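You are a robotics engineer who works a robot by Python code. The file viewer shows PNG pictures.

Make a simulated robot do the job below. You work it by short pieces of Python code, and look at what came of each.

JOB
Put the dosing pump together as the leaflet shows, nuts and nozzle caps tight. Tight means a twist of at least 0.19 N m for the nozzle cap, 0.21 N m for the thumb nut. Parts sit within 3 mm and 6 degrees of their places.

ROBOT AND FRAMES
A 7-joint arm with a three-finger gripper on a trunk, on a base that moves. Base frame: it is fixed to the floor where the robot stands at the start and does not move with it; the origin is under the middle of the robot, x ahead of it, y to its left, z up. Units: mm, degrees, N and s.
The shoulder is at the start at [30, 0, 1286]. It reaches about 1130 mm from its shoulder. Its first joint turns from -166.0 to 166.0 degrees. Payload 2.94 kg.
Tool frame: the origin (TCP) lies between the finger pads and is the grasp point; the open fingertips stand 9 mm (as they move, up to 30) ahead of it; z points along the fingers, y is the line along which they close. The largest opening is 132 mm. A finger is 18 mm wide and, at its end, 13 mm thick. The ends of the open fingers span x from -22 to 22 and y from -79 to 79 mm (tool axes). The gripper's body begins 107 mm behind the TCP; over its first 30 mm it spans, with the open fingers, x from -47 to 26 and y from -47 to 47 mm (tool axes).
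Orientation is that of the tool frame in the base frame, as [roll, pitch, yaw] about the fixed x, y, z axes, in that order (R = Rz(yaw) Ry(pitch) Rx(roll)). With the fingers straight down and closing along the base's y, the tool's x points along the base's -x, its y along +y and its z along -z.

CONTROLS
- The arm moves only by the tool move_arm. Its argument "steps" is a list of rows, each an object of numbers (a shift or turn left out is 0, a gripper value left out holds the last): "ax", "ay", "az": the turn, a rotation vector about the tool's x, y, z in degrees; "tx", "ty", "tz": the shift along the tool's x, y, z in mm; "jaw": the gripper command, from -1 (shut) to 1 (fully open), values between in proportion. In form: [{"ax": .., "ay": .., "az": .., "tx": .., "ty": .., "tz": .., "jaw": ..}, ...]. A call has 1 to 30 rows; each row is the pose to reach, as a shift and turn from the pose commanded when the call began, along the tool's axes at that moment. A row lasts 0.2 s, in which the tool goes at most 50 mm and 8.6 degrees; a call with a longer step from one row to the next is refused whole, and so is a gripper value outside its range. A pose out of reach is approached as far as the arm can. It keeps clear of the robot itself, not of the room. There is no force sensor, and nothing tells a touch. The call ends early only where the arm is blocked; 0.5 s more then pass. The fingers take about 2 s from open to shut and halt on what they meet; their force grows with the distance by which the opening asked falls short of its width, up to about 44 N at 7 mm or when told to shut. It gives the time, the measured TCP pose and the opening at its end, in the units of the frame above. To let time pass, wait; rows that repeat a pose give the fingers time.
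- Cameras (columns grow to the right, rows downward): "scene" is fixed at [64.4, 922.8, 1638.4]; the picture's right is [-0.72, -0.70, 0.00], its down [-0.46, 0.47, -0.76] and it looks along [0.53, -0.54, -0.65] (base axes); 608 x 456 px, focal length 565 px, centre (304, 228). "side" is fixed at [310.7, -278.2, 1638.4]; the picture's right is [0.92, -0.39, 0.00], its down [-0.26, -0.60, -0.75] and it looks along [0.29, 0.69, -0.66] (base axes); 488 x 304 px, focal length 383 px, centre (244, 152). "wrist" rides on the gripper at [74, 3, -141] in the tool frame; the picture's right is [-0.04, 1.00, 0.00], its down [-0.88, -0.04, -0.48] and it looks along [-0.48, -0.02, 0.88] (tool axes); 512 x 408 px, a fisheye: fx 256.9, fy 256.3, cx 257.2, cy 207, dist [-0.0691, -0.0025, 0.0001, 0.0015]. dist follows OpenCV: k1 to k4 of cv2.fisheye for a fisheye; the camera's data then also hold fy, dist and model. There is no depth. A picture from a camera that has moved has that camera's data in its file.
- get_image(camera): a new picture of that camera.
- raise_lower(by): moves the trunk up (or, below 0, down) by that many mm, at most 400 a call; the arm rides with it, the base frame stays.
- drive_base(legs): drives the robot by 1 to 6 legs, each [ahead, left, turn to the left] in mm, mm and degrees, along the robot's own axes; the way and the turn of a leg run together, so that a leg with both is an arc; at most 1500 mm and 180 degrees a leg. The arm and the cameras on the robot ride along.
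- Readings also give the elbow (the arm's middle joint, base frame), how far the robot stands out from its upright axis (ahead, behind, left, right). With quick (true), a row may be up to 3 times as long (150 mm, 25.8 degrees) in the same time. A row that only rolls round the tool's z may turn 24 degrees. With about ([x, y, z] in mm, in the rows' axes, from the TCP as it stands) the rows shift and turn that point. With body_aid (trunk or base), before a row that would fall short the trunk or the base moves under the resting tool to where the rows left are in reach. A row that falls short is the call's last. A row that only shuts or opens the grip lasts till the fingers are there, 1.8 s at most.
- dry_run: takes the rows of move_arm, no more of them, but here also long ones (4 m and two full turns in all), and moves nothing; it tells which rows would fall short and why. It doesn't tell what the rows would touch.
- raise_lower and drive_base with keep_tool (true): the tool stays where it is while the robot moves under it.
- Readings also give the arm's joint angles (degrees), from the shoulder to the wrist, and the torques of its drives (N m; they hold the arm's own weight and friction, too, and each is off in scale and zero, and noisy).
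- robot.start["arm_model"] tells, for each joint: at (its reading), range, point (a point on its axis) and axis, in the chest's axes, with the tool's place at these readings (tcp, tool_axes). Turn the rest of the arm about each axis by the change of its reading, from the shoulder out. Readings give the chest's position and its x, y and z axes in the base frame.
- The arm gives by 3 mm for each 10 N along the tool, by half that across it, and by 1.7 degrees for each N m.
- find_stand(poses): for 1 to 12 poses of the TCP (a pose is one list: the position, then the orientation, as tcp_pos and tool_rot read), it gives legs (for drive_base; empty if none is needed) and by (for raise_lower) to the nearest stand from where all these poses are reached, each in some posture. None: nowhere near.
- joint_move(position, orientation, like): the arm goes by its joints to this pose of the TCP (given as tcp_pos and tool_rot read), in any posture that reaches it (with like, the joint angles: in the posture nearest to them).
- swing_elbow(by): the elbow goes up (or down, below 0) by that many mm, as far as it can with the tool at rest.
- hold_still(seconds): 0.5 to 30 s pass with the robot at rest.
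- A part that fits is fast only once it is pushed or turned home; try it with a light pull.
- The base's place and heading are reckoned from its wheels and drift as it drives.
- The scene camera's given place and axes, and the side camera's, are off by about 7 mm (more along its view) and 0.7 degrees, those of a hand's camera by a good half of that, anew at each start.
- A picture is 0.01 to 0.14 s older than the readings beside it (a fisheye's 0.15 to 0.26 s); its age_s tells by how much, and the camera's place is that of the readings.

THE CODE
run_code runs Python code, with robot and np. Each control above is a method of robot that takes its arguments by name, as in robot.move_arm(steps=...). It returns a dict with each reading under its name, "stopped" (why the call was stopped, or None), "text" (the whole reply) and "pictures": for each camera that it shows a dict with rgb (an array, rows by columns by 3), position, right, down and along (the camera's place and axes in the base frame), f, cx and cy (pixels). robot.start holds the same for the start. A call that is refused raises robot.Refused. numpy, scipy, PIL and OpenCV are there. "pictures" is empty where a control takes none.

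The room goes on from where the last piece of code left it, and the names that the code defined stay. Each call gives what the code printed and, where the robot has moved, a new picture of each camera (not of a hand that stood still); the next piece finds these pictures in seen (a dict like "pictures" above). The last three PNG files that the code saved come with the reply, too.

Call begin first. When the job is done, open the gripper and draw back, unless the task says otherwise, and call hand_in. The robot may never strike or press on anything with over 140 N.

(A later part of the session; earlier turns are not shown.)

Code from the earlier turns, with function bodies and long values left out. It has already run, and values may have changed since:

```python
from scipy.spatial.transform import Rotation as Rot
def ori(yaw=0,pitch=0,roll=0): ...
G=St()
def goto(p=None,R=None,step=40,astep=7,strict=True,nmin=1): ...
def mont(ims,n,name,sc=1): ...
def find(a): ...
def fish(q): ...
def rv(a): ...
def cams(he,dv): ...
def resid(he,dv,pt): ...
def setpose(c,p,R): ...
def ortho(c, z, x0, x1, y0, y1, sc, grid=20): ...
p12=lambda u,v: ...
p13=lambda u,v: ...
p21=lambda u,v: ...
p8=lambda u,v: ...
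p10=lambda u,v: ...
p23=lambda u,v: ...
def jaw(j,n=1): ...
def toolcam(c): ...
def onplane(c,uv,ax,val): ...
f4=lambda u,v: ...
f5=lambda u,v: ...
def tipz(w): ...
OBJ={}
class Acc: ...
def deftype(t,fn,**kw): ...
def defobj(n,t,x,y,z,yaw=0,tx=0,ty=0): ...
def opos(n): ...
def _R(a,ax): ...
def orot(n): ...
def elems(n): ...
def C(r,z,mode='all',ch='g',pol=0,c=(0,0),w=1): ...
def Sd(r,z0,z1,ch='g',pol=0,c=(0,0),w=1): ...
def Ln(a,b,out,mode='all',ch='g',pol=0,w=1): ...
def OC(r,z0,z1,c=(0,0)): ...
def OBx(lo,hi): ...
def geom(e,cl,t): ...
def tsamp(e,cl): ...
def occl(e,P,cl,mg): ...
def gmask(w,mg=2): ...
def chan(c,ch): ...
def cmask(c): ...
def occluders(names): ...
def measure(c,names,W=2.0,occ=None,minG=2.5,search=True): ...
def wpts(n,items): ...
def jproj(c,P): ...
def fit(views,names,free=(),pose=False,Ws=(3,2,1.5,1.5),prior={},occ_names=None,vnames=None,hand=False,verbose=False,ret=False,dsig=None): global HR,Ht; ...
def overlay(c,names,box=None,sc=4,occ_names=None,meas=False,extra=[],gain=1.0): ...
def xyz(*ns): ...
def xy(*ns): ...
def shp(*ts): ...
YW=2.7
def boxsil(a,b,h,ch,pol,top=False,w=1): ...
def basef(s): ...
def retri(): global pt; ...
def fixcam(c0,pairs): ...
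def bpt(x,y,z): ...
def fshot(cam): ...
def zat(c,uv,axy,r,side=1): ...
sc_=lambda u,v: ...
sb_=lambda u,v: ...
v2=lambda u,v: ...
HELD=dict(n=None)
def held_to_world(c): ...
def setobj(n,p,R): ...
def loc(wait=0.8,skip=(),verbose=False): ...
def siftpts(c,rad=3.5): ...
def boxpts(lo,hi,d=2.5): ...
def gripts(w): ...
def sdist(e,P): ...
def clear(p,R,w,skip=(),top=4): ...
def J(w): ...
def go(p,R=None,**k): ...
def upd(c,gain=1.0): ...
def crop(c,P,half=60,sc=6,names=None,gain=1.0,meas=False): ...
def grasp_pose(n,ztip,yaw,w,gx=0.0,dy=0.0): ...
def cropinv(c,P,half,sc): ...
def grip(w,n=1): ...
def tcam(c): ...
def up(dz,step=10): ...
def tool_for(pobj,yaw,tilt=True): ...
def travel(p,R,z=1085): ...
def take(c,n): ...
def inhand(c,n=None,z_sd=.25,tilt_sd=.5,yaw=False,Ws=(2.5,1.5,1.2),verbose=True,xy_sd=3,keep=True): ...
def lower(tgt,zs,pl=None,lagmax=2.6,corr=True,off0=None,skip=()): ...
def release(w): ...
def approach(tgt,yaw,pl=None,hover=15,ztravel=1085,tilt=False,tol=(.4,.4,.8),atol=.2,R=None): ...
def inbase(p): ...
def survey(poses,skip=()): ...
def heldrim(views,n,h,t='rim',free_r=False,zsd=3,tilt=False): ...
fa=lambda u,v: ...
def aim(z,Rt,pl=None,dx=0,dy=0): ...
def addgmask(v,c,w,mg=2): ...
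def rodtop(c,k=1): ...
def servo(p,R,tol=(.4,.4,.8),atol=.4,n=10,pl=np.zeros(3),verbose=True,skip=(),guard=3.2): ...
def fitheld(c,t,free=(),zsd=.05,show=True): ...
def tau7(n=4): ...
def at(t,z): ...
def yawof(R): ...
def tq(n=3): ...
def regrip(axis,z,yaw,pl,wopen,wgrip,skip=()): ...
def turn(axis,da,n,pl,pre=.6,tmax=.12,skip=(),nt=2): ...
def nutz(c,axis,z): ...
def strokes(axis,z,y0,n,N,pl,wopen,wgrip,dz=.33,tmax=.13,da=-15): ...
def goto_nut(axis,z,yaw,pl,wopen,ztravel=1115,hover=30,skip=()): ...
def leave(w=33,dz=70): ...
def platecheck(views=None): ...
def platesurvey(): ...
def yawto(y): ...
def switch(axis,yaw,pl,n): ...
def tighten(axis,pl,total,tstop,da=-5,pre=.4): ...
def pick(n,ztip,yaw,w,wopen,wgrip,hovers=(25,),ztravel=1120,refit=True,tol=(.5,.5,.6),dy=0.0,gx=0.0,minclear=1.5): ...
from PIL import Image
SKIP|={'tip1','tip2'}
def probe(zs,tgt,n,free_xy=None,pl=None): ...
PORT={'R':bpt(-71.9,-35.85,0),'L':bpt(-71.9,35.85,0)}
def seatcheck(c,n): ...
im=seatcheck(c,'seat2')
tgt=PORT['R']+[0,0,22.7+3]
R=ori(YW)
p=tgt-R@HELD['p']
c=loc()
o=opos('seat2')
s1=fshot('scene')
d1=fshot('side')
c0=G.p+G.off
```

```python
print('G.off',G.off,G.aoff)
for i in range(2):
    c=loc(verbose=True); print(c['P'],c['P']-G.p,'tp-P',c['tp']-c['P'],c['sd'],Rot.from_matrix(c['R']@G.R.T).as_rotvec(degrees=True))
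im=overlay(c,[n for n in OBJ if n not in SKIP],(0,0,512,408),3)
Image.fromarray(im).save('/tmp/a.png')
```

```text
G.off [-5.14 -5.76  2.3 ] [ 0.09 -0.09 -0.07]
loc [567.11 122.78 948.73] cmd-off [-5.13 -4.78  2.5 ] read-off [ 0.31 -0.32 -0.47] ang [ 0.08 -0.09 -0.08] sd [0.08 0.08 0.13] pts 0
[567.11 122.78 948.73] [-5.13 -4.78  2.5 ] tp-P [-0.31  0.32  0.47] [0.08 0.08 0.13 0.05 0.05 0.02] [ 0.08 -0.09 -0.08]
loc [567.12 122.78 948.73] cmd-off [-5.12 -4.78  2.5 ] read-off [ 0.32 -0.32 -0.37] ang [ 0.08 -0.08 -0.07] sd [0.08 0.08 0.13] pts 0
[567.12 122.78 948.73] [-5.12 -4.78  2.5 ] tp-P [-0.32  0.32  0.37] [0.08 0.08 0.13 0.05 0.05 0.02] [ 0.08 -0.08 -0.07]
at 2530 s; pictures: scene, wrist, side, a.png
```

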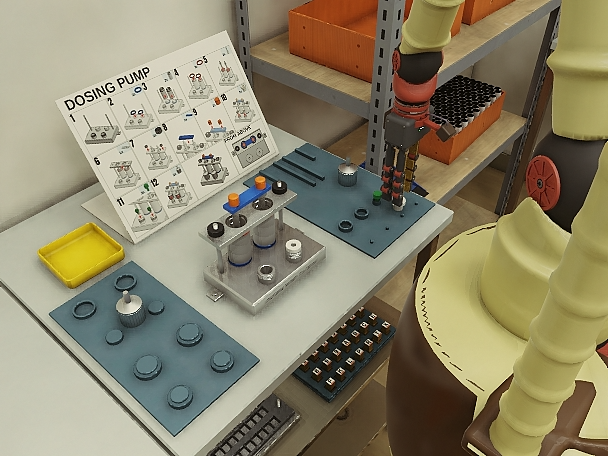

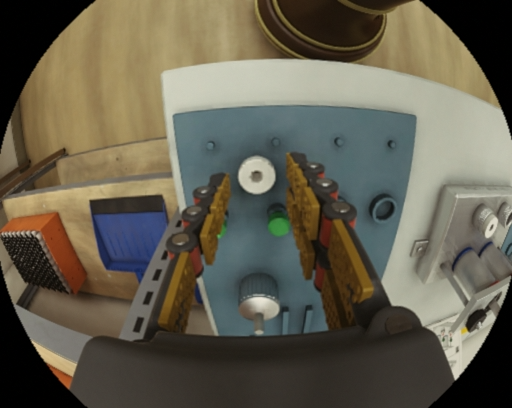

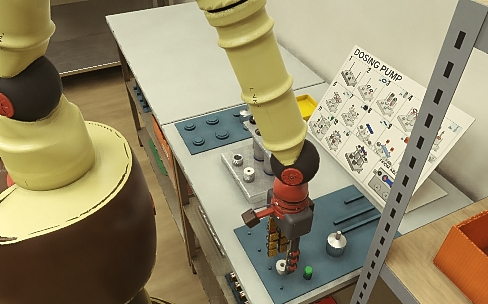

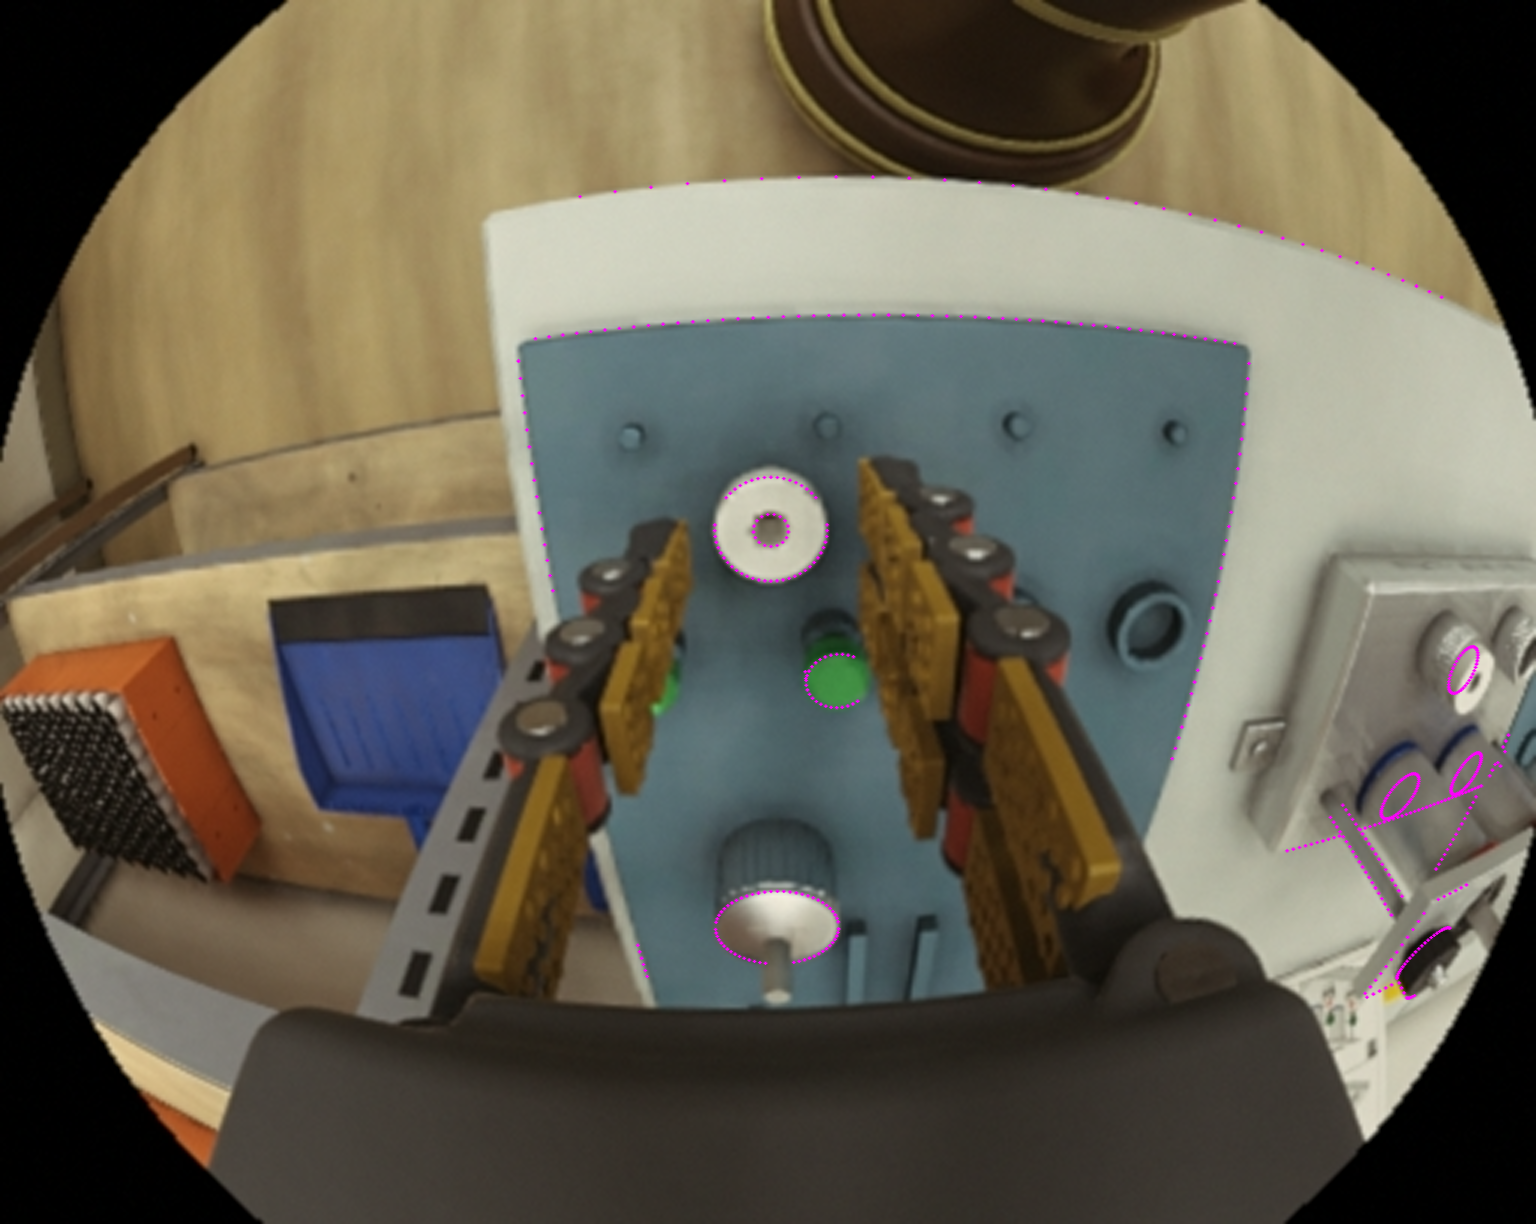

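```python
upd(c); p,R=grasp_pose('seat1',901.8,0,28.4)
go(p+[0,0,8],R,step=4); c=loc(verbose=True); upd(c)
go(p,R,step=4); c=servo(p,R,tol=(.5,.5,.6),guard=2.6); print('tp-P',c['tp']-c['P'])
grip(22); c=loc(skip=['seat1']); take(c,'seat1'); print('expected',HELD['p'],'w',c['w'])
inhand(c,keep=False); SKIP.add('seat1')
up(20,5); c=loc(); inhand(c,tilt_sd=1); im=seatcheck(c,'seat1')
HELD['p'][1]=(HELD['p'][1]+1.1)/2
c0=G.p+G.off; go([c0[0],c0[1],1020],step=25)
tgt=PORT['L']+[0,0,22.7+3]
R=ori(YW); p=tgt-R@HELD['p']; print(p,clear(p,R,26,skip=['seat1']))
go([p[0]-15,p[1],1020],R,step=30); upd(loc(verbose=True))
go(p+[0,0,12],R,step=10); servo(tgt+[0,0,12],R,pl=HELD['p'],tol=(1,1,2),atol=.3)
go(p,R,step=6); c=servo(tgt,R,pl=HELD['p'],tol=(.35,.35,.8),atol=.3)
held_to_world(c)
mont([im,crop(c,opos('seat1'),30,10,['seat1','base'],1.1)],2,'/tmp/a.png')
```

```text
loc [568.03 122.33 938.46] cmd-off [-4.2  -4.25  2.44] read-off [ 0.23 -0.17 -1.64] ang [ 0.19 -0.09 -0.2 ] sd [0.07 0.08 0.12] pts 1
servo 1 ok e [-0.5   0.33  0.15] a [ 0.08  0.02 -0.14] off [-4.7  -3.92  2.59] sd [0.07 0.07 0.12]
tp-P [-0.7   1.57  1.22]
expected [-1.25  1.35 22.33] w 26.1
inhand seat1 [-0.04  1.85 22.34] d [1.21 0.51 0.01] tilt [0.17 0.27] yaw -2.56 sd [0.2  0.17 0.25 0.5  0.5 ] n 26 mad 0.33 w 26.1
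inhand seat1 [-0.23  1.84 22.35] d [1.02 0.49 0.02] tilt [0.34 0.37] yaw -2.56 sd [0.28 0.18 0.25 0.98 0.99] n 19 mad 0.51 w 26.1
inhand seat1 [ 1.03  0.8  22.34] d [ 1.26 -1.04 -0.01] tilt [0.63 0.31] yaw -2.56 sd [0.16 0.2  0.23 1.37 0.68] n 62 mad 0.19 w 26.1
[599.64 466.68 979.15] [(18.9, 'base'), (22.8, 'plate'), (27.5, 'red1'), (31.1, 'bar2')]
loc [ 585.8   467.31 1017.55] cmd-off [-3.53 -3.3   0.14] read-off [-0.4   0.91 -1.05] ang [0.02 0.14 0.  ] sd [0.09 0.08 0.07] pts 0
servo 1 ok e [-0.12 -0.18  0.49] a [ 0.03  0.01 -0.13] off [-3.65 -3.49  0.63] sd [0.07 0.06 0.06]
servo 1 ok e [ 0.23 -0.05  0.24] a [ 0.02  0.   -0.13] off [-3.43 -3.55  0.86] sd [0.07 0.06 0.06]
at 2547 s; pictures: scene, wrist, side, a.png
```

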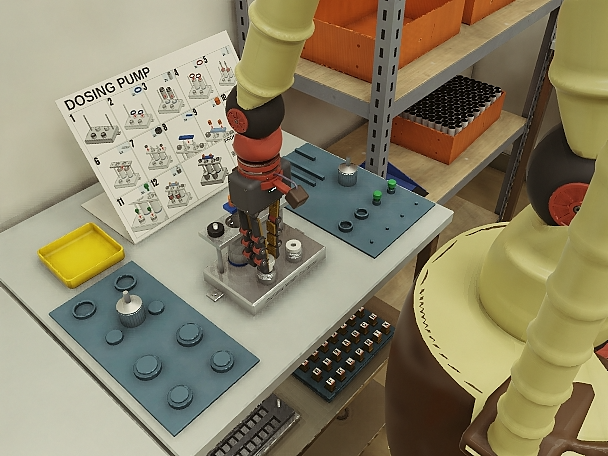

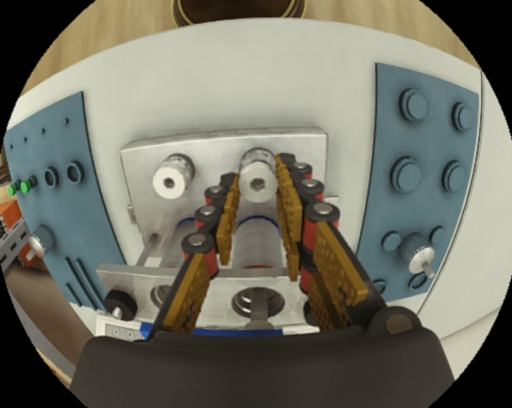

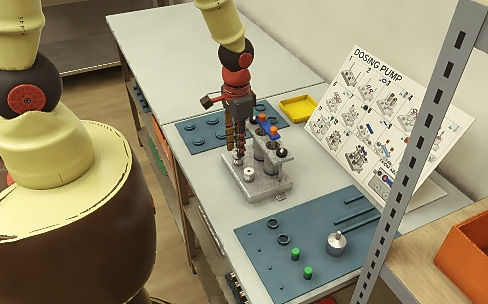

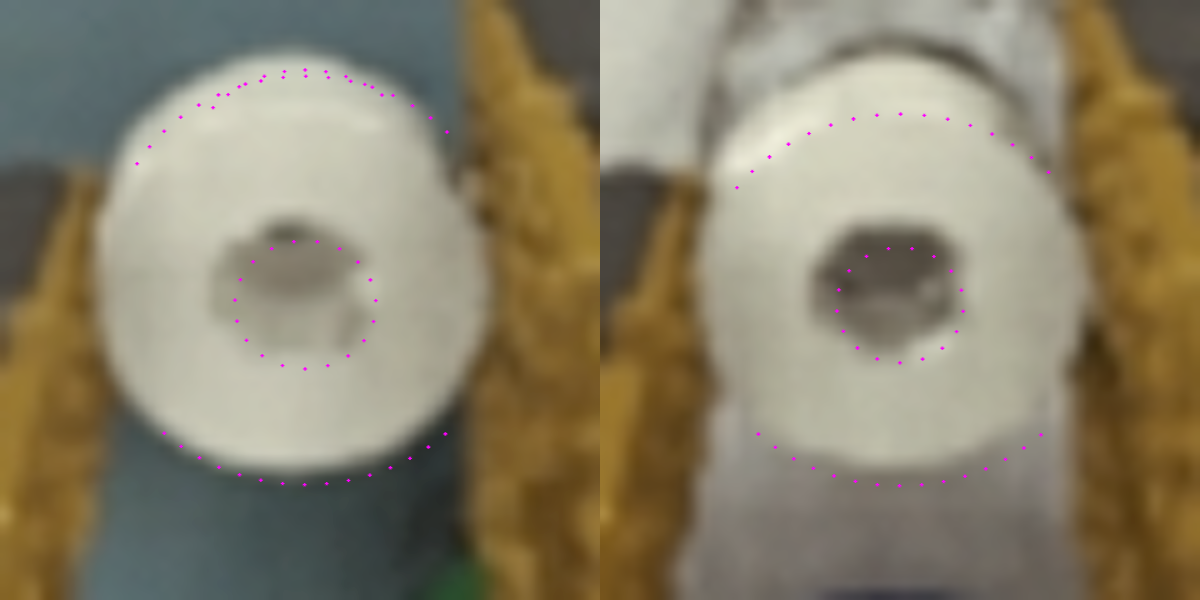

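```python
HELD['p']=np.array([0.55,0.85,23.3]); HELD['p0']=HELD['p'].copy()
c=servo(tgt,R,pl=HELD['p'],tol=(.35,.35,.8),atol=.3); held_to_world(c); im=crop(c,opos('seat1'),30,10,['seat1'],1.1)
ok=lower(tgt,[954.5,952.5,950,947.5,945,942.5,940.5,939,937.5],lagmax=1.8)
c=G.c; held_to_world(c)
mont([im,crop(c,opos('seat1'),30,10,['seat1'],1.1)],2,'/tmp/a.png')
```

```text
servo 2 ok e [ 0.14 -0.15  0.07] a [ 0.02  0.   -0.13] off [-3.3  -3.72  0.96] sd [0.07 0.06 0.06]
z 954.5 -> 954.48 lag -0.02 exy [ 0.18 -0.07] offxy [-3.25 -3.64] ang [ 0.07  0.17 -0.27] tau [-28.55, -19.07, -7.52] w 26.1
z 952.5 -> 953.30 lag 0.80 exy [-1.28  0.02] offxy [-4.6  -3.55] ang [ 0.07  0.16 -0.26] tau [-28.16, -18.66, -7.42] w 26.1
z 950.0 -> 950.70 lag 0.70 exy [ 0.04 -0.33] offxy [-4.2  -3.92] ang [ 0.1   0.07 -0.26] tau [-28.23, -17.87, -6.35] w 26.1
z 947.5 -> 949.19 lag 1.69 exy [ 0.61 -0.76] offxy [-3.63 -4.65] ang [ 0.29  0.11 -0.29] tau [-27.71, -18.14, -6.37] w 26.1
z 945.0 -> 945.67 lag 0.67 exy [ 0.09 -0.49] offxy [-3.74 -4.84] ang [ 0.11  0.04 -0.26] tau [-27.99, -17.39, -5.76] w 26.1
z 942.5 -> 943.94 lag 1.45 exy [-0.22  0.08] offxy [-4.1 -4.6] ang [ 0.08 -0.06 -0.27] tau [-26.56, -16.46, -5.01] w 26.1
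z 940.5 -> 941.43 lag 0.92 exy [-0.14 -0.06] offxy [-4.13 -4.78] ang [ 0.16  0.04 -0.27] tau [-27.61, -17.45, -5.38] w 26.1
z 939.0 -> 941.01 lag 2.01 exy [-0.04 -0.22] offxy [-4.03 -4.93] ang [ 0.14  0.04 -0.28] tau [-27.43, -16.96, -5.83] w 26.1
contact
at 2560 s; pictures: scene, wrist, side, a.png
```

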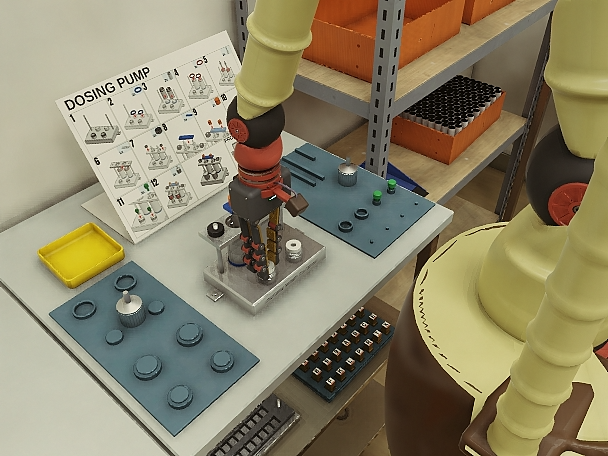

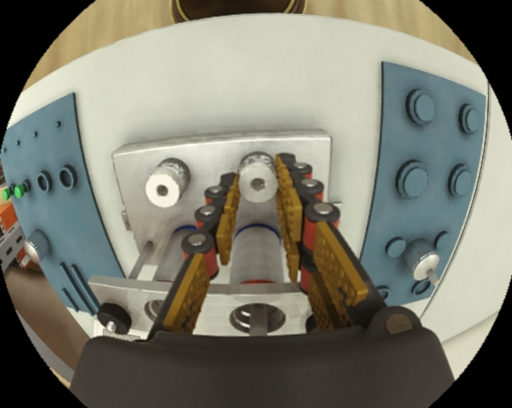

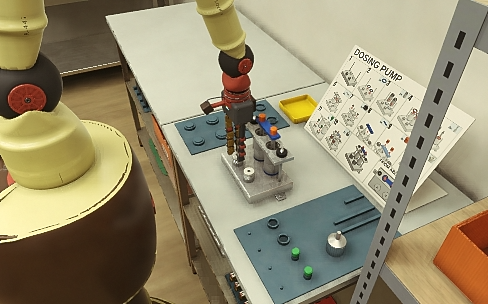

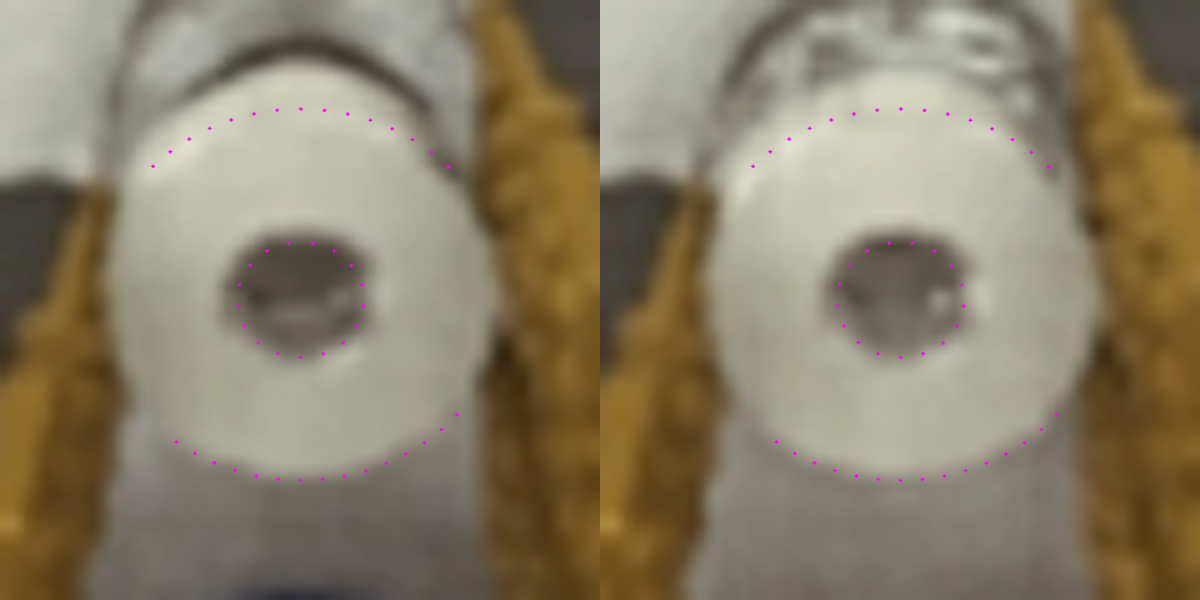

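```python
O=probe([937.5,936],tgt,'seat1'); O=probe([939.5],tgt,'seat1')
release(40); up(15,5); up(30,15)
m=(PORT['L']+PORT['R'])/2
PV2=[([m[0]+5,m[1]+36,1000],0),([m[0]+5,m[1]-36,1000],0),([m[0]-10,m[1],1005],-50),([m[0]-10,m[1],1005],50),([m[0]-35,m[1],990],0)]
for p_,y_ in PV2: print(clear(np.array(p_),ori(YW+y_),40)[:2])
assert all(clear(np.array(p_),ori(YW+y_),40)[0][0]>7 for p_,y_ in PV2)
V=survey(PV2)
deftype('seatw',lambda s:[C(s.r,0,'far','g',1),C(s.ri,0,'all','g',-1),C(s.r,0,'near2','g',1,w=.3),OC(s.r,-8,0)],r=14.15,ri=4.6)
for n,k in [('seat1','L'),('seat2','R')]: setobj(n,PORT[k]+[0,0,9.5],np.eye(3)); OBJ[n]='seatw'
fit(V,['seat1','seat2'],xyz('seat1')+xyz('seat2')+['seatw.r','seatw.ri'],occ_names=list(OBJ),verbose=2)
for n in ['seat1','seat2']: print(n,opos(n),inbase(opos(n)))
mont([crop(v,opos(n),28,6,[n],1.0) for n in ['seat1','seat2'] for v in V],5,'/tmp/a.png')
```

```text
z 937.5 -> 939.01 lag 1.51 exy [-0.13  0.01] offxy [-4.14 -4.84] tau [-26.59, -16.12, -4.28] w 26.1
z 936.0 -> 938.96 lag 2.96 exy [-0.14  0.05] offxy [-4.15 -4.78] tau [-24.51, -15.2, -4.8] w 26.1
z 939.5 -> 940.14 lag 0.64 exy [-0.13  0.1 ] offxy [-4.19 -4.71] tau [-28.04, -16.76, -4.94] w 26.1
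[(16.0, 'plate'), (24.6, 'red1')]
[(18.6, 'plate'), (25.3, 'red2')]
[(8.5, 'plate'), (19.6, 'red1')]
[(18.2, 'plate'), (26.2, 'red2')]
[(20.3, 'seat1'), (25.5, 'seat2')]
seat1   x=598.96(0.09) y=468.31(0.06) z=940.17(0.24) n 212 mad 0.16 [0:86 +0.03 0.12] [1:72 -0.03 0.16] [2:54 -0.11 0.21]
seat2   x=603.56(0.10) y=396.34(0.06) z=940.46(0.23) n 245 mad 0.20 [0:113 -0.04 0.17] [1:72 +0.01 0.20] [2:60 +0.04 0.32]
seatw.r=13.95(0.05) seatw.ri=4.65(0.04)
seat1 [598.96 468.31 940.17] [-72.73  36.04  29.17]
seat2 [603.56 396.34 940.46] [-71.43 -36.07  29.45]
at 2579 s; pictures: scene, wrist, side, a.png
```

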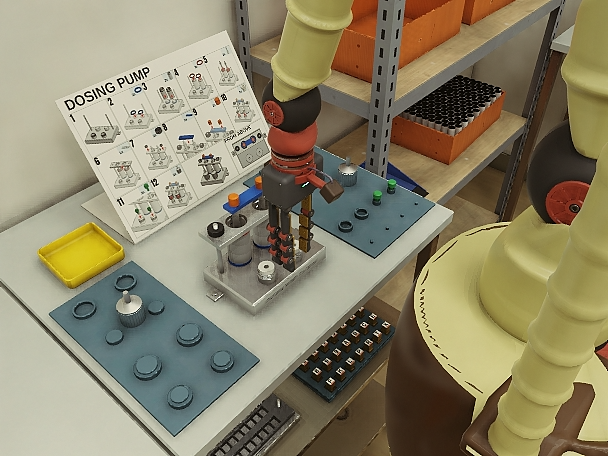

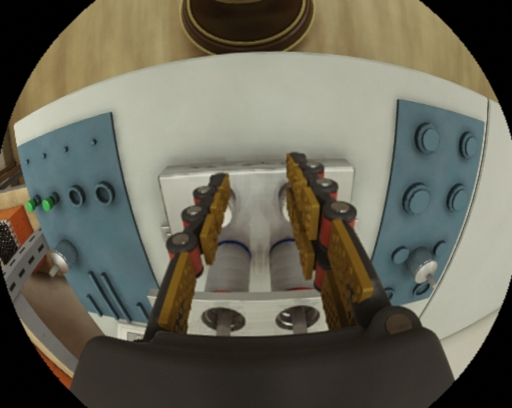

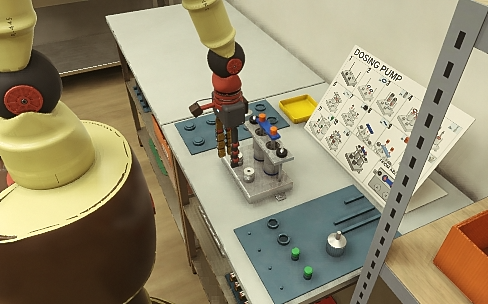

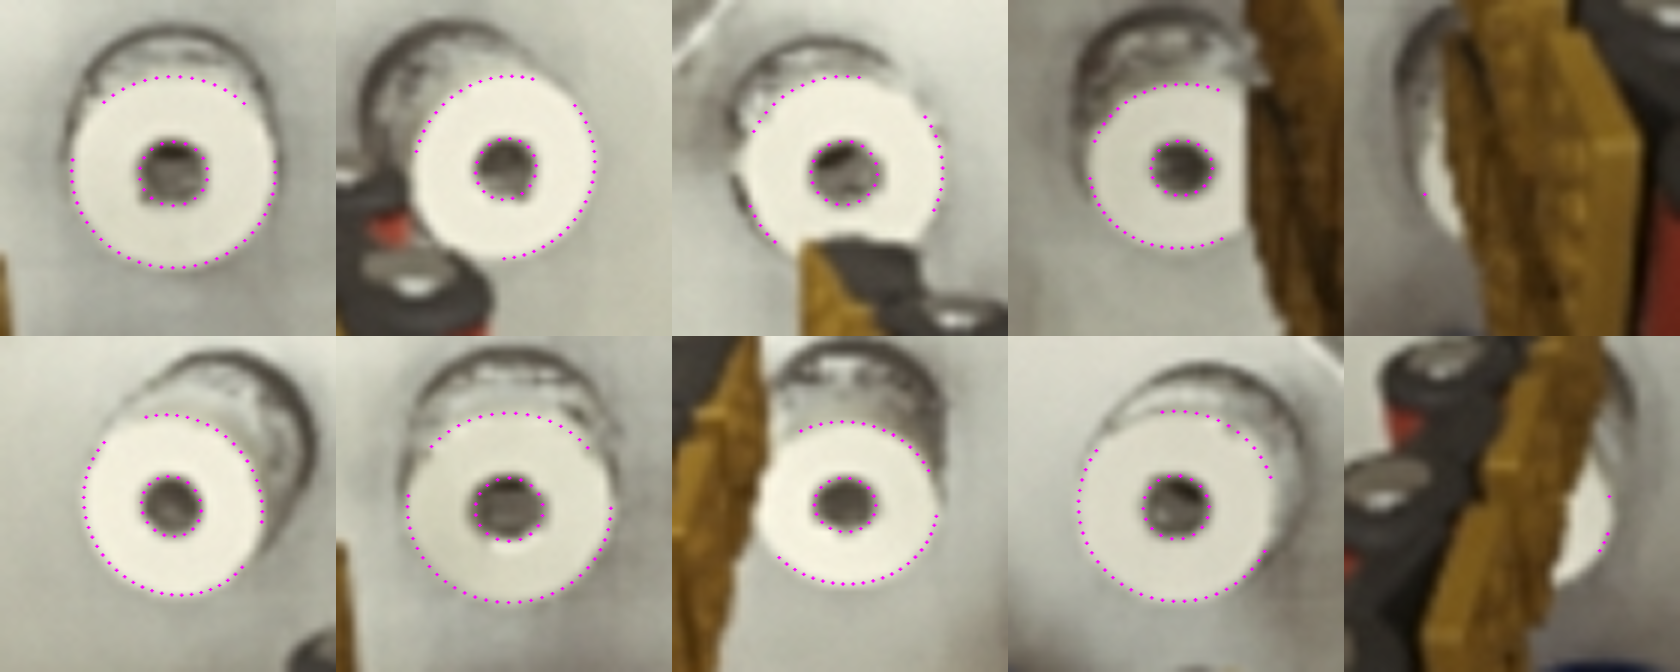

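```python
SEAT={'L':opos('seat1').copy(),'R':opos('seat2').copy()}
for n in ['gr1','gr2']:
    p,R=grasp_pose(n,905.4,0,17.5); print(n,p,clear(p,R,30,skip=[n]))
def hoverpick(n,ztip,yaw,w,wopen,ztravel,h=18):
    p,R=grasp_pose(n,ztip,yaw,w); cl=clear(p,R,wopen,skip=[n]); print('clear',cl); assert cl[0][0]>1.5
    c0=G.p+G.off; go([c0[0],c0[1],max(ztravel,c0[2])]); jaw(J(wopen))
    travel(p+[0,0,h+10],R,ztravel); c=loc(verbose=True)
    if np.abs(c['tp']-c['P']).max()<2.5: upd(c)
    go(p+[0,0,h],R,step=6); c=loc(verbose=True); upd(c); c=servo(p+[0,0,h],R,tol=(.6,.6,1.2))
    o=opos(n); fit([c],[n],xy(n),occ_names=list(OBJ),Ws=(2,1.5)); print('refit',opos(n)-o,'tp-P',c['tp']-c['P']); assert np.abs(opos(n)-o).max()<1.5
    return c
c=hoverpick('gr1',905.4,0,17.5,30,1010)
mont([crop(c,opos('gr1'),40,8,None,1.2),crop(c,opos('gr1'),40,8,['gr1'],1.2)],2,'/tmp/a.png')
```

```text
gr1 [609.41 140.12 933.35] [(8.9, 'fixG'), (13.8, 'fixR'), (16.3, 'gr2'), (19.1, 'mats')]
gr2 [611.89  87.13 933.35] [(8.8, 'fixG'), (16.6, 'gr1'), (19.1, 'mats'), (29.3, 'post')]
clear [(8.9, 'fixG'), (13.8, 'fixR'), (16.3, 'gr2'), (19.1, 'mats')]
loc [606.91 140.05 962.15] cmd-off [-5.8  -3.8   1.76] read-off [ 0.21 -0.05  0.45] ang [ 0.14 -0.12 -0.19] sd [0.08 0.08 0.1 ] pts 5
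loc [610.35 140.49 952.39] cmd-off [-4.86 -3.44  2.8 ] read-off [ 1.75 -1.01 -0.31] ang [-0.08  0.02 -0.12] sd [0.07 0.08 0.1 ] pts 4
servo 2 ok e [-0.09  0.12  0.3 ] a [-0.22  0.15  0.07] off [-4.99 -3.33  3.1 ] sd [0.07 0.08 0.09]
refit [-0.   -0.24  0.  ] tp-P [-0.82  0.26  0.04]
at 2590 s; pictures: scene, wrist, side, a.png
```

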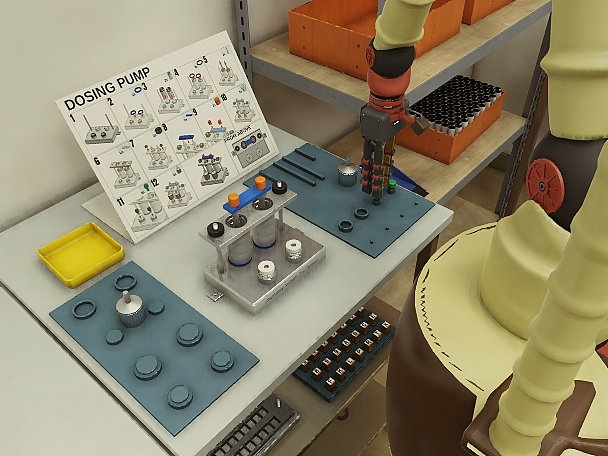

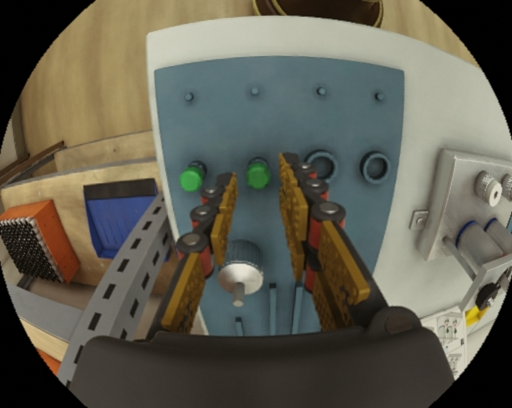

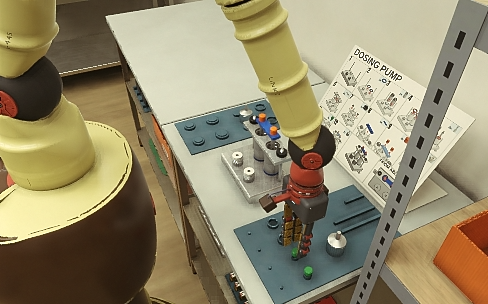

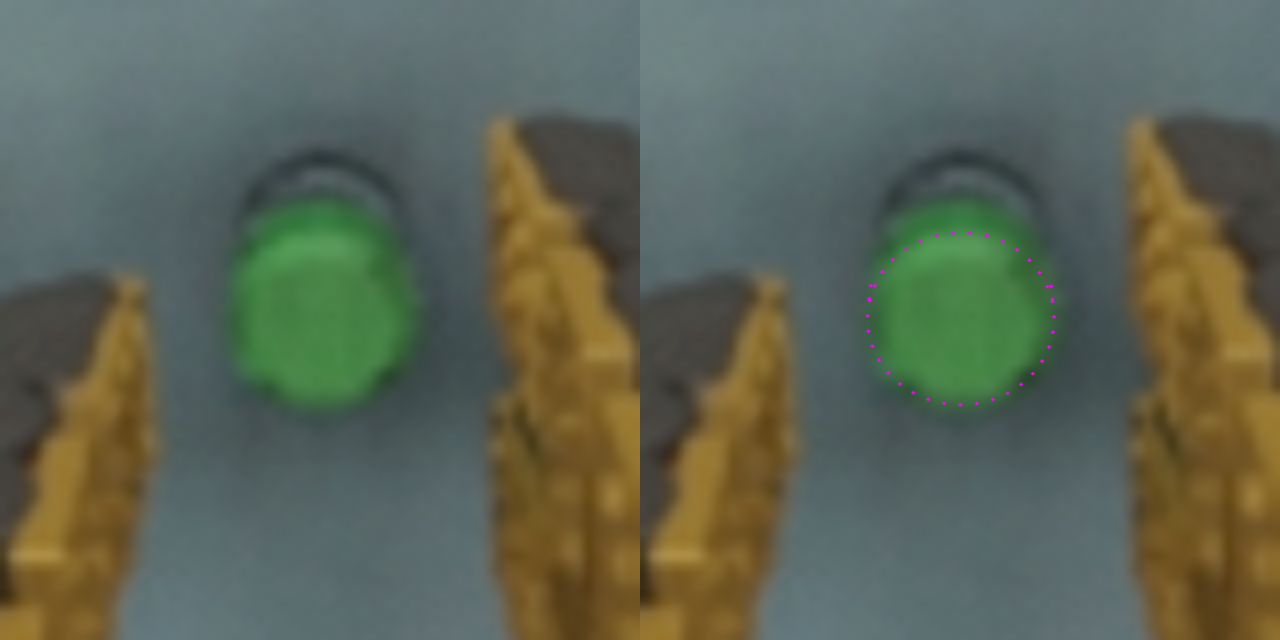

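```python
def downpick(n,ztip,yaw,w,wgrip,lift=25):
    p,R=grasp_pose(n,ztip,yaw,w); go(p,R,step=4); c=servo(p,R,tol=(.45,.45,.6),guard=2.6); print('tp-P',c['tp']-c['P'])
    grip(wgrip); c=loc(skip=[n]); take(c,n); print('expected',HELD['p'],'w',c['w'])
    inhand(c,keep=False); SKIP.add(n); up(lift,4); c=loc(); inhand(c,tilt_sd=1); return c
OBJ['gr1']='greenm'
c=downpick('gr1',905.0,0,17.5,12)
s1=fshot('scene'); d1=fshot('side')
mont([crop(c,opos('gr1'),30,10,None,1.3),crop(c,opos('gr1'),30,10,['gr1'],1.3),crop(d1,opos('gr1'),30,10,None,1.2),crop(s1,opos('gr1'),30,10,None,1.2)],2,'/tmp/a.png')
```

```text
servo 5 ok e [-0.09  0.32  0.6 ] a [ 0.16 -0.01  0.05] off [-5.77 -3.63  1.49] sd [0.06 0.07 0.09]
tp-P [-0.62  1.39 -0.05]
expected [ 0.05  0.55 20.34] w 16.8
inhand gr1 [ 0.37  1.09 20.33] d [ 0.32  0.54 -0.  ] tilt [-0.21 -0.01] yaw -2.75 sd [0.18 0.29 0.25 0.5  0.5 ] n 29 mad 0.25 w 16.8
inhand gr1 [ 0.61  1.23 20.35] d [0.56 0.67 0.01] tilt [-0.19 -0.06] yaw -2.75 sd [0.21 0.32 0.25 0.99 0.99] n 31 mad 0.35 w 16.8
at 2602 s; pictures: scene, wrist, side, a.png
```

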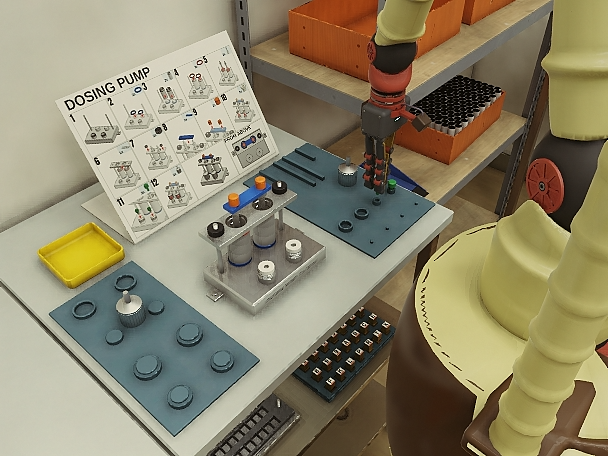

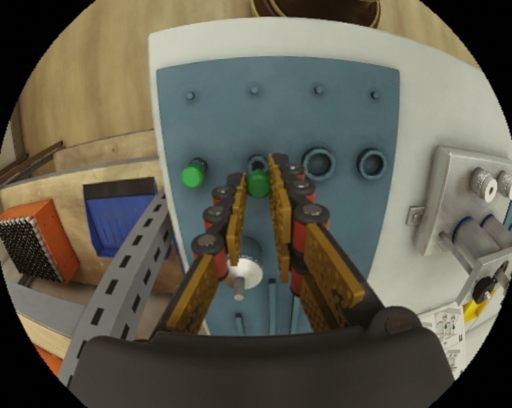

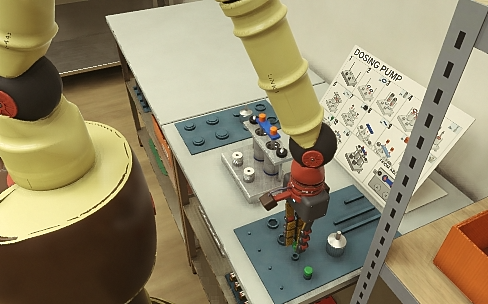

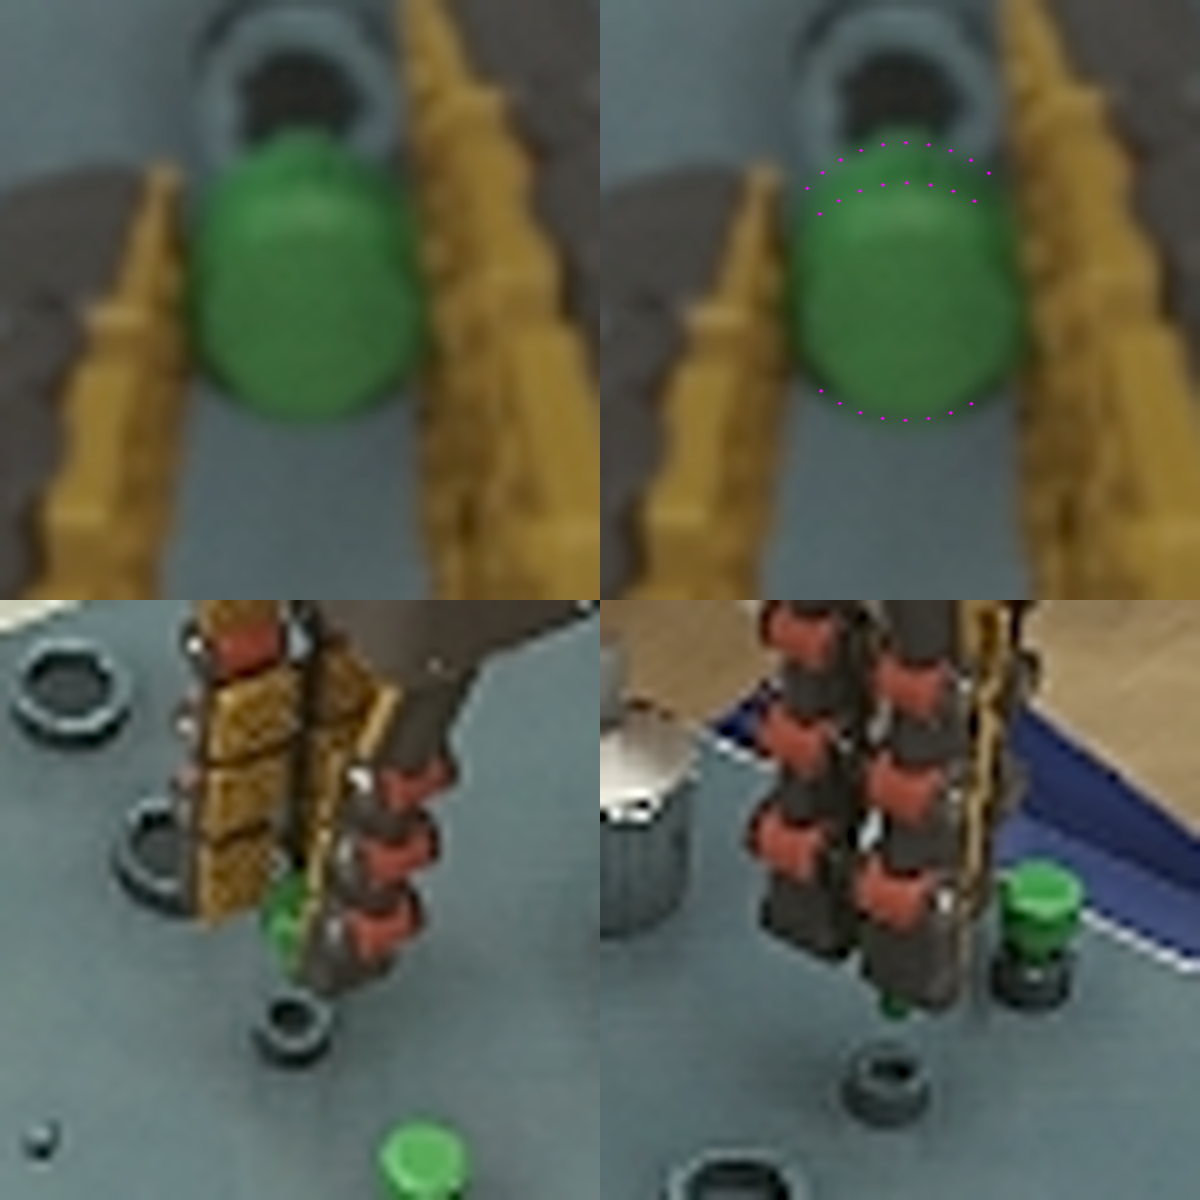

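```python
HELD['p']=np.array([0.5,1.15,20.35])
def overport(k,top,n,w,ztr=1020,xy=None):
    global tgt,R
    c0=G.p+G.off; go([c0[0],c0[1],max(ztr,c0[2])],step=25)
    tgt=np.array([xy[0],xy[1],top]); R=ori(YW); p=tgt-R@HELD['p']; cl=clear(p,R,w,skip=[n]); print(p,cl); assert cl[0][0]>3
    go([p[0]-10,c0[1],ztr],R,step=30); go([p[0]-10,p[1],ztr],R,step=30); upd(loc(verbose=True))
    go(p+[0,0,10],R,step=10); servo(tgt+[0,0,10],R,pl=HELD['p'],tol=(1,1,2),atol=.3)
    go(p,R,step=6); c=servo(tgt,R,pl=HELD['p'],tol=(.3,.3,.8),atol=.3); held_to_world(c); return c
c=overport('R',971.0,'gr1',17,xy=SEAT['R'])
inhand(c,keep=False,tilt_sd=1)
s1=fshot('scene'); d1=fshot('side')
mont([crop(c,opos('gr1'),30,10,None,1.2),crop(c,opos('gr1'),30,10,['gr1','seat2'],1.2),crop(d1,SEAT['R'],30,10,None,1.2),crop(s1,SEAT['R'],30,10,None,1.2)],2,'/tmp/a.png')
```

```text
[604.11 395.22 991.35] [(20.8, 'plate'), (22.5, 'seat2'), (24.9, 'red2'), (28.0, 'bar1')]
loc [ 595.45  394.54 1017.45] cmd-off [-4.43 -4.31 -1.06] read-off [ 1.05 -0.76  0.75] ang [ 0.06 -0.11 -0.05] sd [0.1  0.09 0.08] pts 0
servo 1 ok e [-0.6  -0.17  1.42] a [ 0.01 -0.15  0.01] off [-5.08 -4.47  0.36] sd [0.09 0.08 0.08]
servo 10 NOT OK e [-0.11  0.45  0.14] a [-0.05  0.02  0.01] off [-4.11 -3.47  2.06] sd [0.08 0.07 0.07]
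inhand gr1 [ 0.52  1.44 20.34] d [ 0.02  0.29 -0.01] tilt [-0.18 -0.05] yaw -2.75 sd [0.21 0.39 0.25 1.   0.99] n 24 mad 0.34 w 16.8
at 2623 s; pictures: scene, wrist, side, a.png
```

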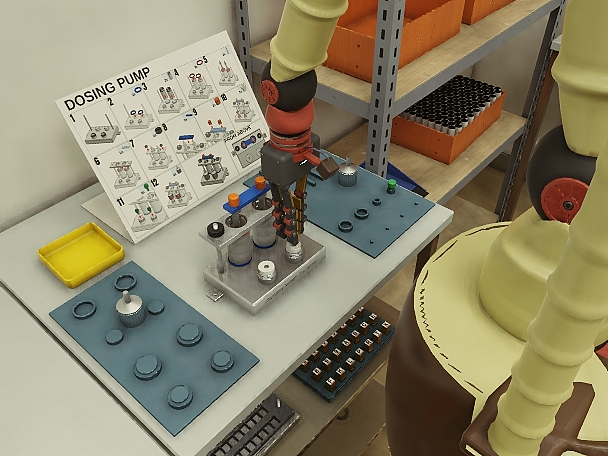

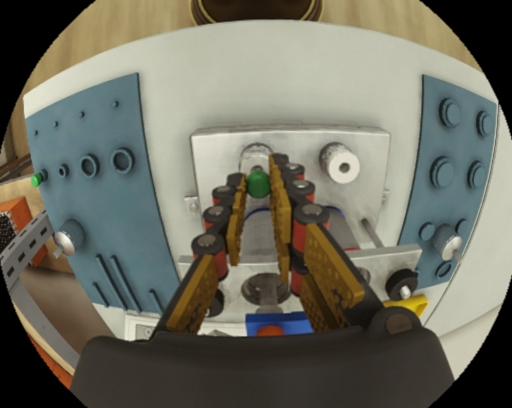

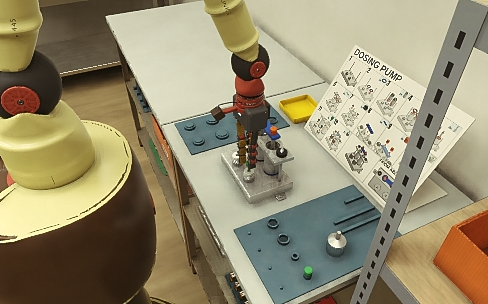

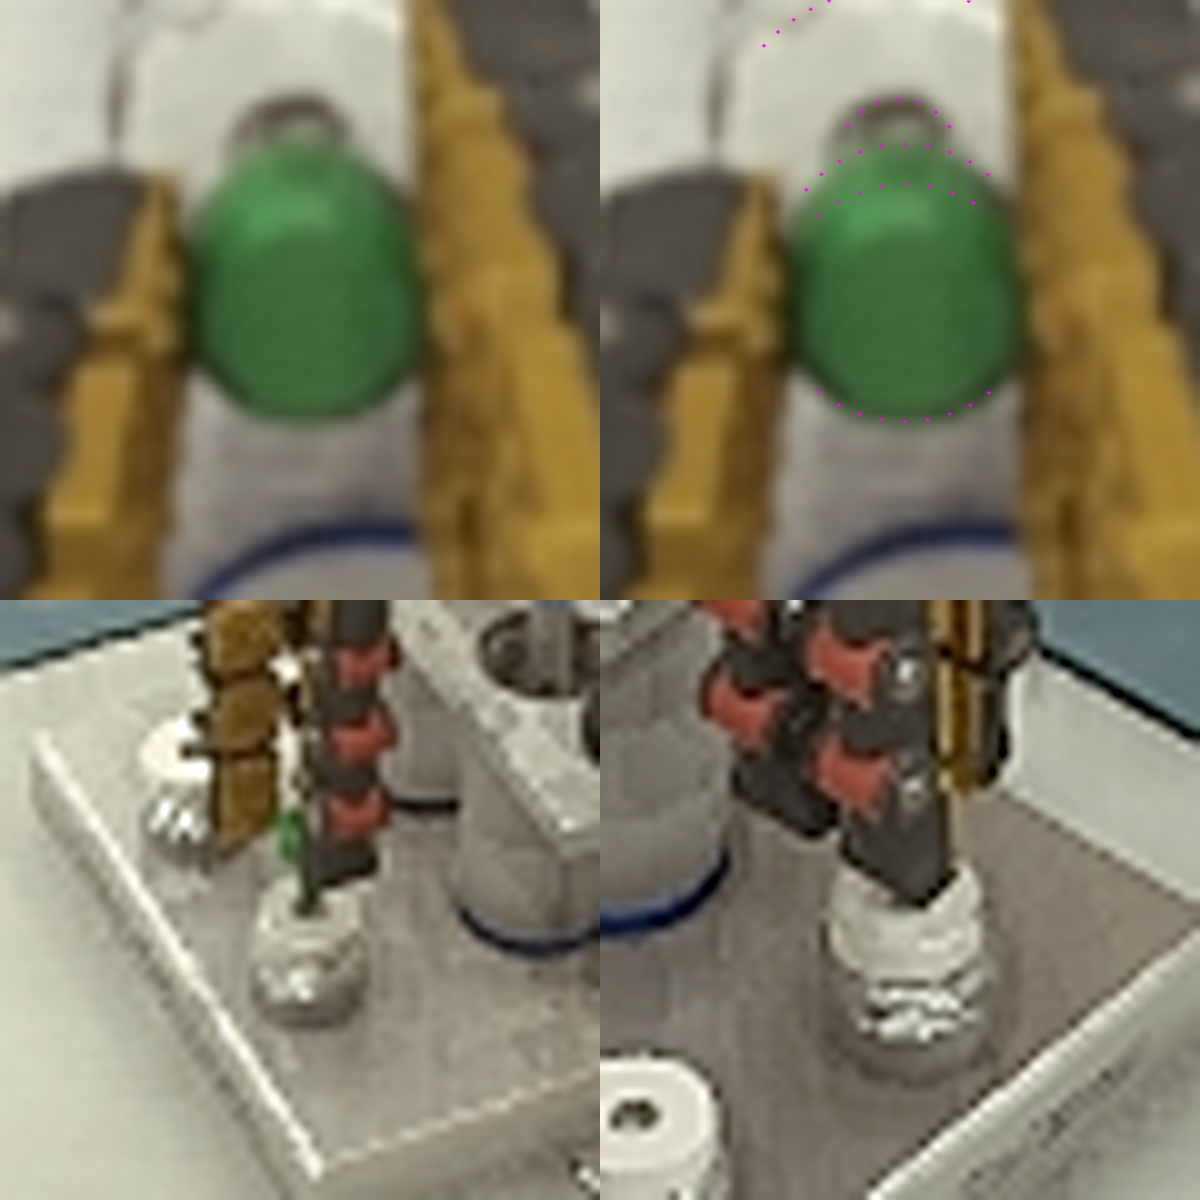

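```python
HELD['p'][1]=1.3
ok=lower(tgt,[969.5,967.5,965.5,963,960,957,954,951.5,949.5,948,946.5],lagmax=2.2)
c=G.c; held_to_world(c); inhand(c,keep=False,tilt_sd=1,z_sd=1)
s1=fshot('scene'); d1=fshot('side')
mont([crop(c,opos('gr1'),30,10,['gr1','seat2'],1.2),crop(d1,SEAT['R'],30,10,None,1.2),crop(s1,SEAT['R'],30,10,None,1.2)],3,'/tmp/a.png')
```

```text
z 969.5 -> 969.03 lag -0.47 exy [-1.23 -0.7 ] offxy [-5.22 -4.35] ang [ 0.02 -0.22 -0.02] tau [-27.75, -19.03, -7.79] w 16.8
z 967.5 -> 966.97 lag -0.53 exy [ 1.06 -0.09] offxy [-3.79 -4.23] ang [ 0.02 -0.19 -0.03] tau [-28.39, -18.3, -7.46] w 16.8
z 965.5 -> 964.88 lag -0.62 exy [ 0.26 -0.71] offxy [-3.84 -4.85] ang [ 0.03 -0.2  -0.02] tau [-27.86, -19.01, -7.5] w 16.8
z 963.0 -> 963.35 lag 0.35 exy [-0.83 -0.53] offxy [-4.75 -5.17] ang [ 0.04 -0.21 -0.02] tau [-27.98, -18.69, -7.58] w 16.8
z 960.0 -> 958.86 lag -1.13 exy [-0.15 -0.02] offxy [-4.68 -5.03] ang [ 0.03 -0.27 -0.02] tau [-28.13, -18.92, -7.67] w 16.8
z 957.0 -> 956.33 lag -0.67 exy [ 0.57 -0.43] offxy [-4.03 -5.44] ang [ 0.05 -0.18 -0.02] tau [-27.94, -19.73, -8.12] w 16.8
z 954.0 -> 952.14 lag -1.86 exy [ 0.1  -0.17] offxy [-4.13 -5.49] ang [ 0.04 -0.26 -0.01] tau [-28.18, -18.77, -7.47] w 16.8
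z 951.5 -> 950.12 lag -1.38 exy [-0.08  0.54] offxy [-4.31 -4.9 ] ang [ 0.06 -0.25 -0.  ] tau [-27.72, -18.42, -7.2] w 16.8
z 949.5 -> 950.06 lag 0.56 exy [0.08 0.62] offxy [-4.13 -4.46] ang [ 0.09 -0.19  0.01] tau [-25.4, -16.97, -7.49] w 16.8
z 948.0 -> 950.01 lag 2.01 exy [0.08 0.56] offxy [-4.15 -4.12] ang [ 0.17 -0.26  0.  ] tau [-24.31, -15.72, -6.33] w 16.8
z 946.5 -> 949.99 lag 3.49 exy [0.11 0.49] offxy [-4.12 -3.79] ang [ 0.17 -0.25 -0.  ] tau [-23.27, -15.05, -6.38] w 16.8
contact
inhand gr1 [ 0.45  1.41 20.53] d [-0.05  0.11  0.18] tilt [-0.2  -0.08] yaw -2.75 sd [0.54 0.52 0.97 1.   0.99] n 29 mad 0.66 w 16.8
at 2639 s; pictures: scene, wrist, side, a.png
```

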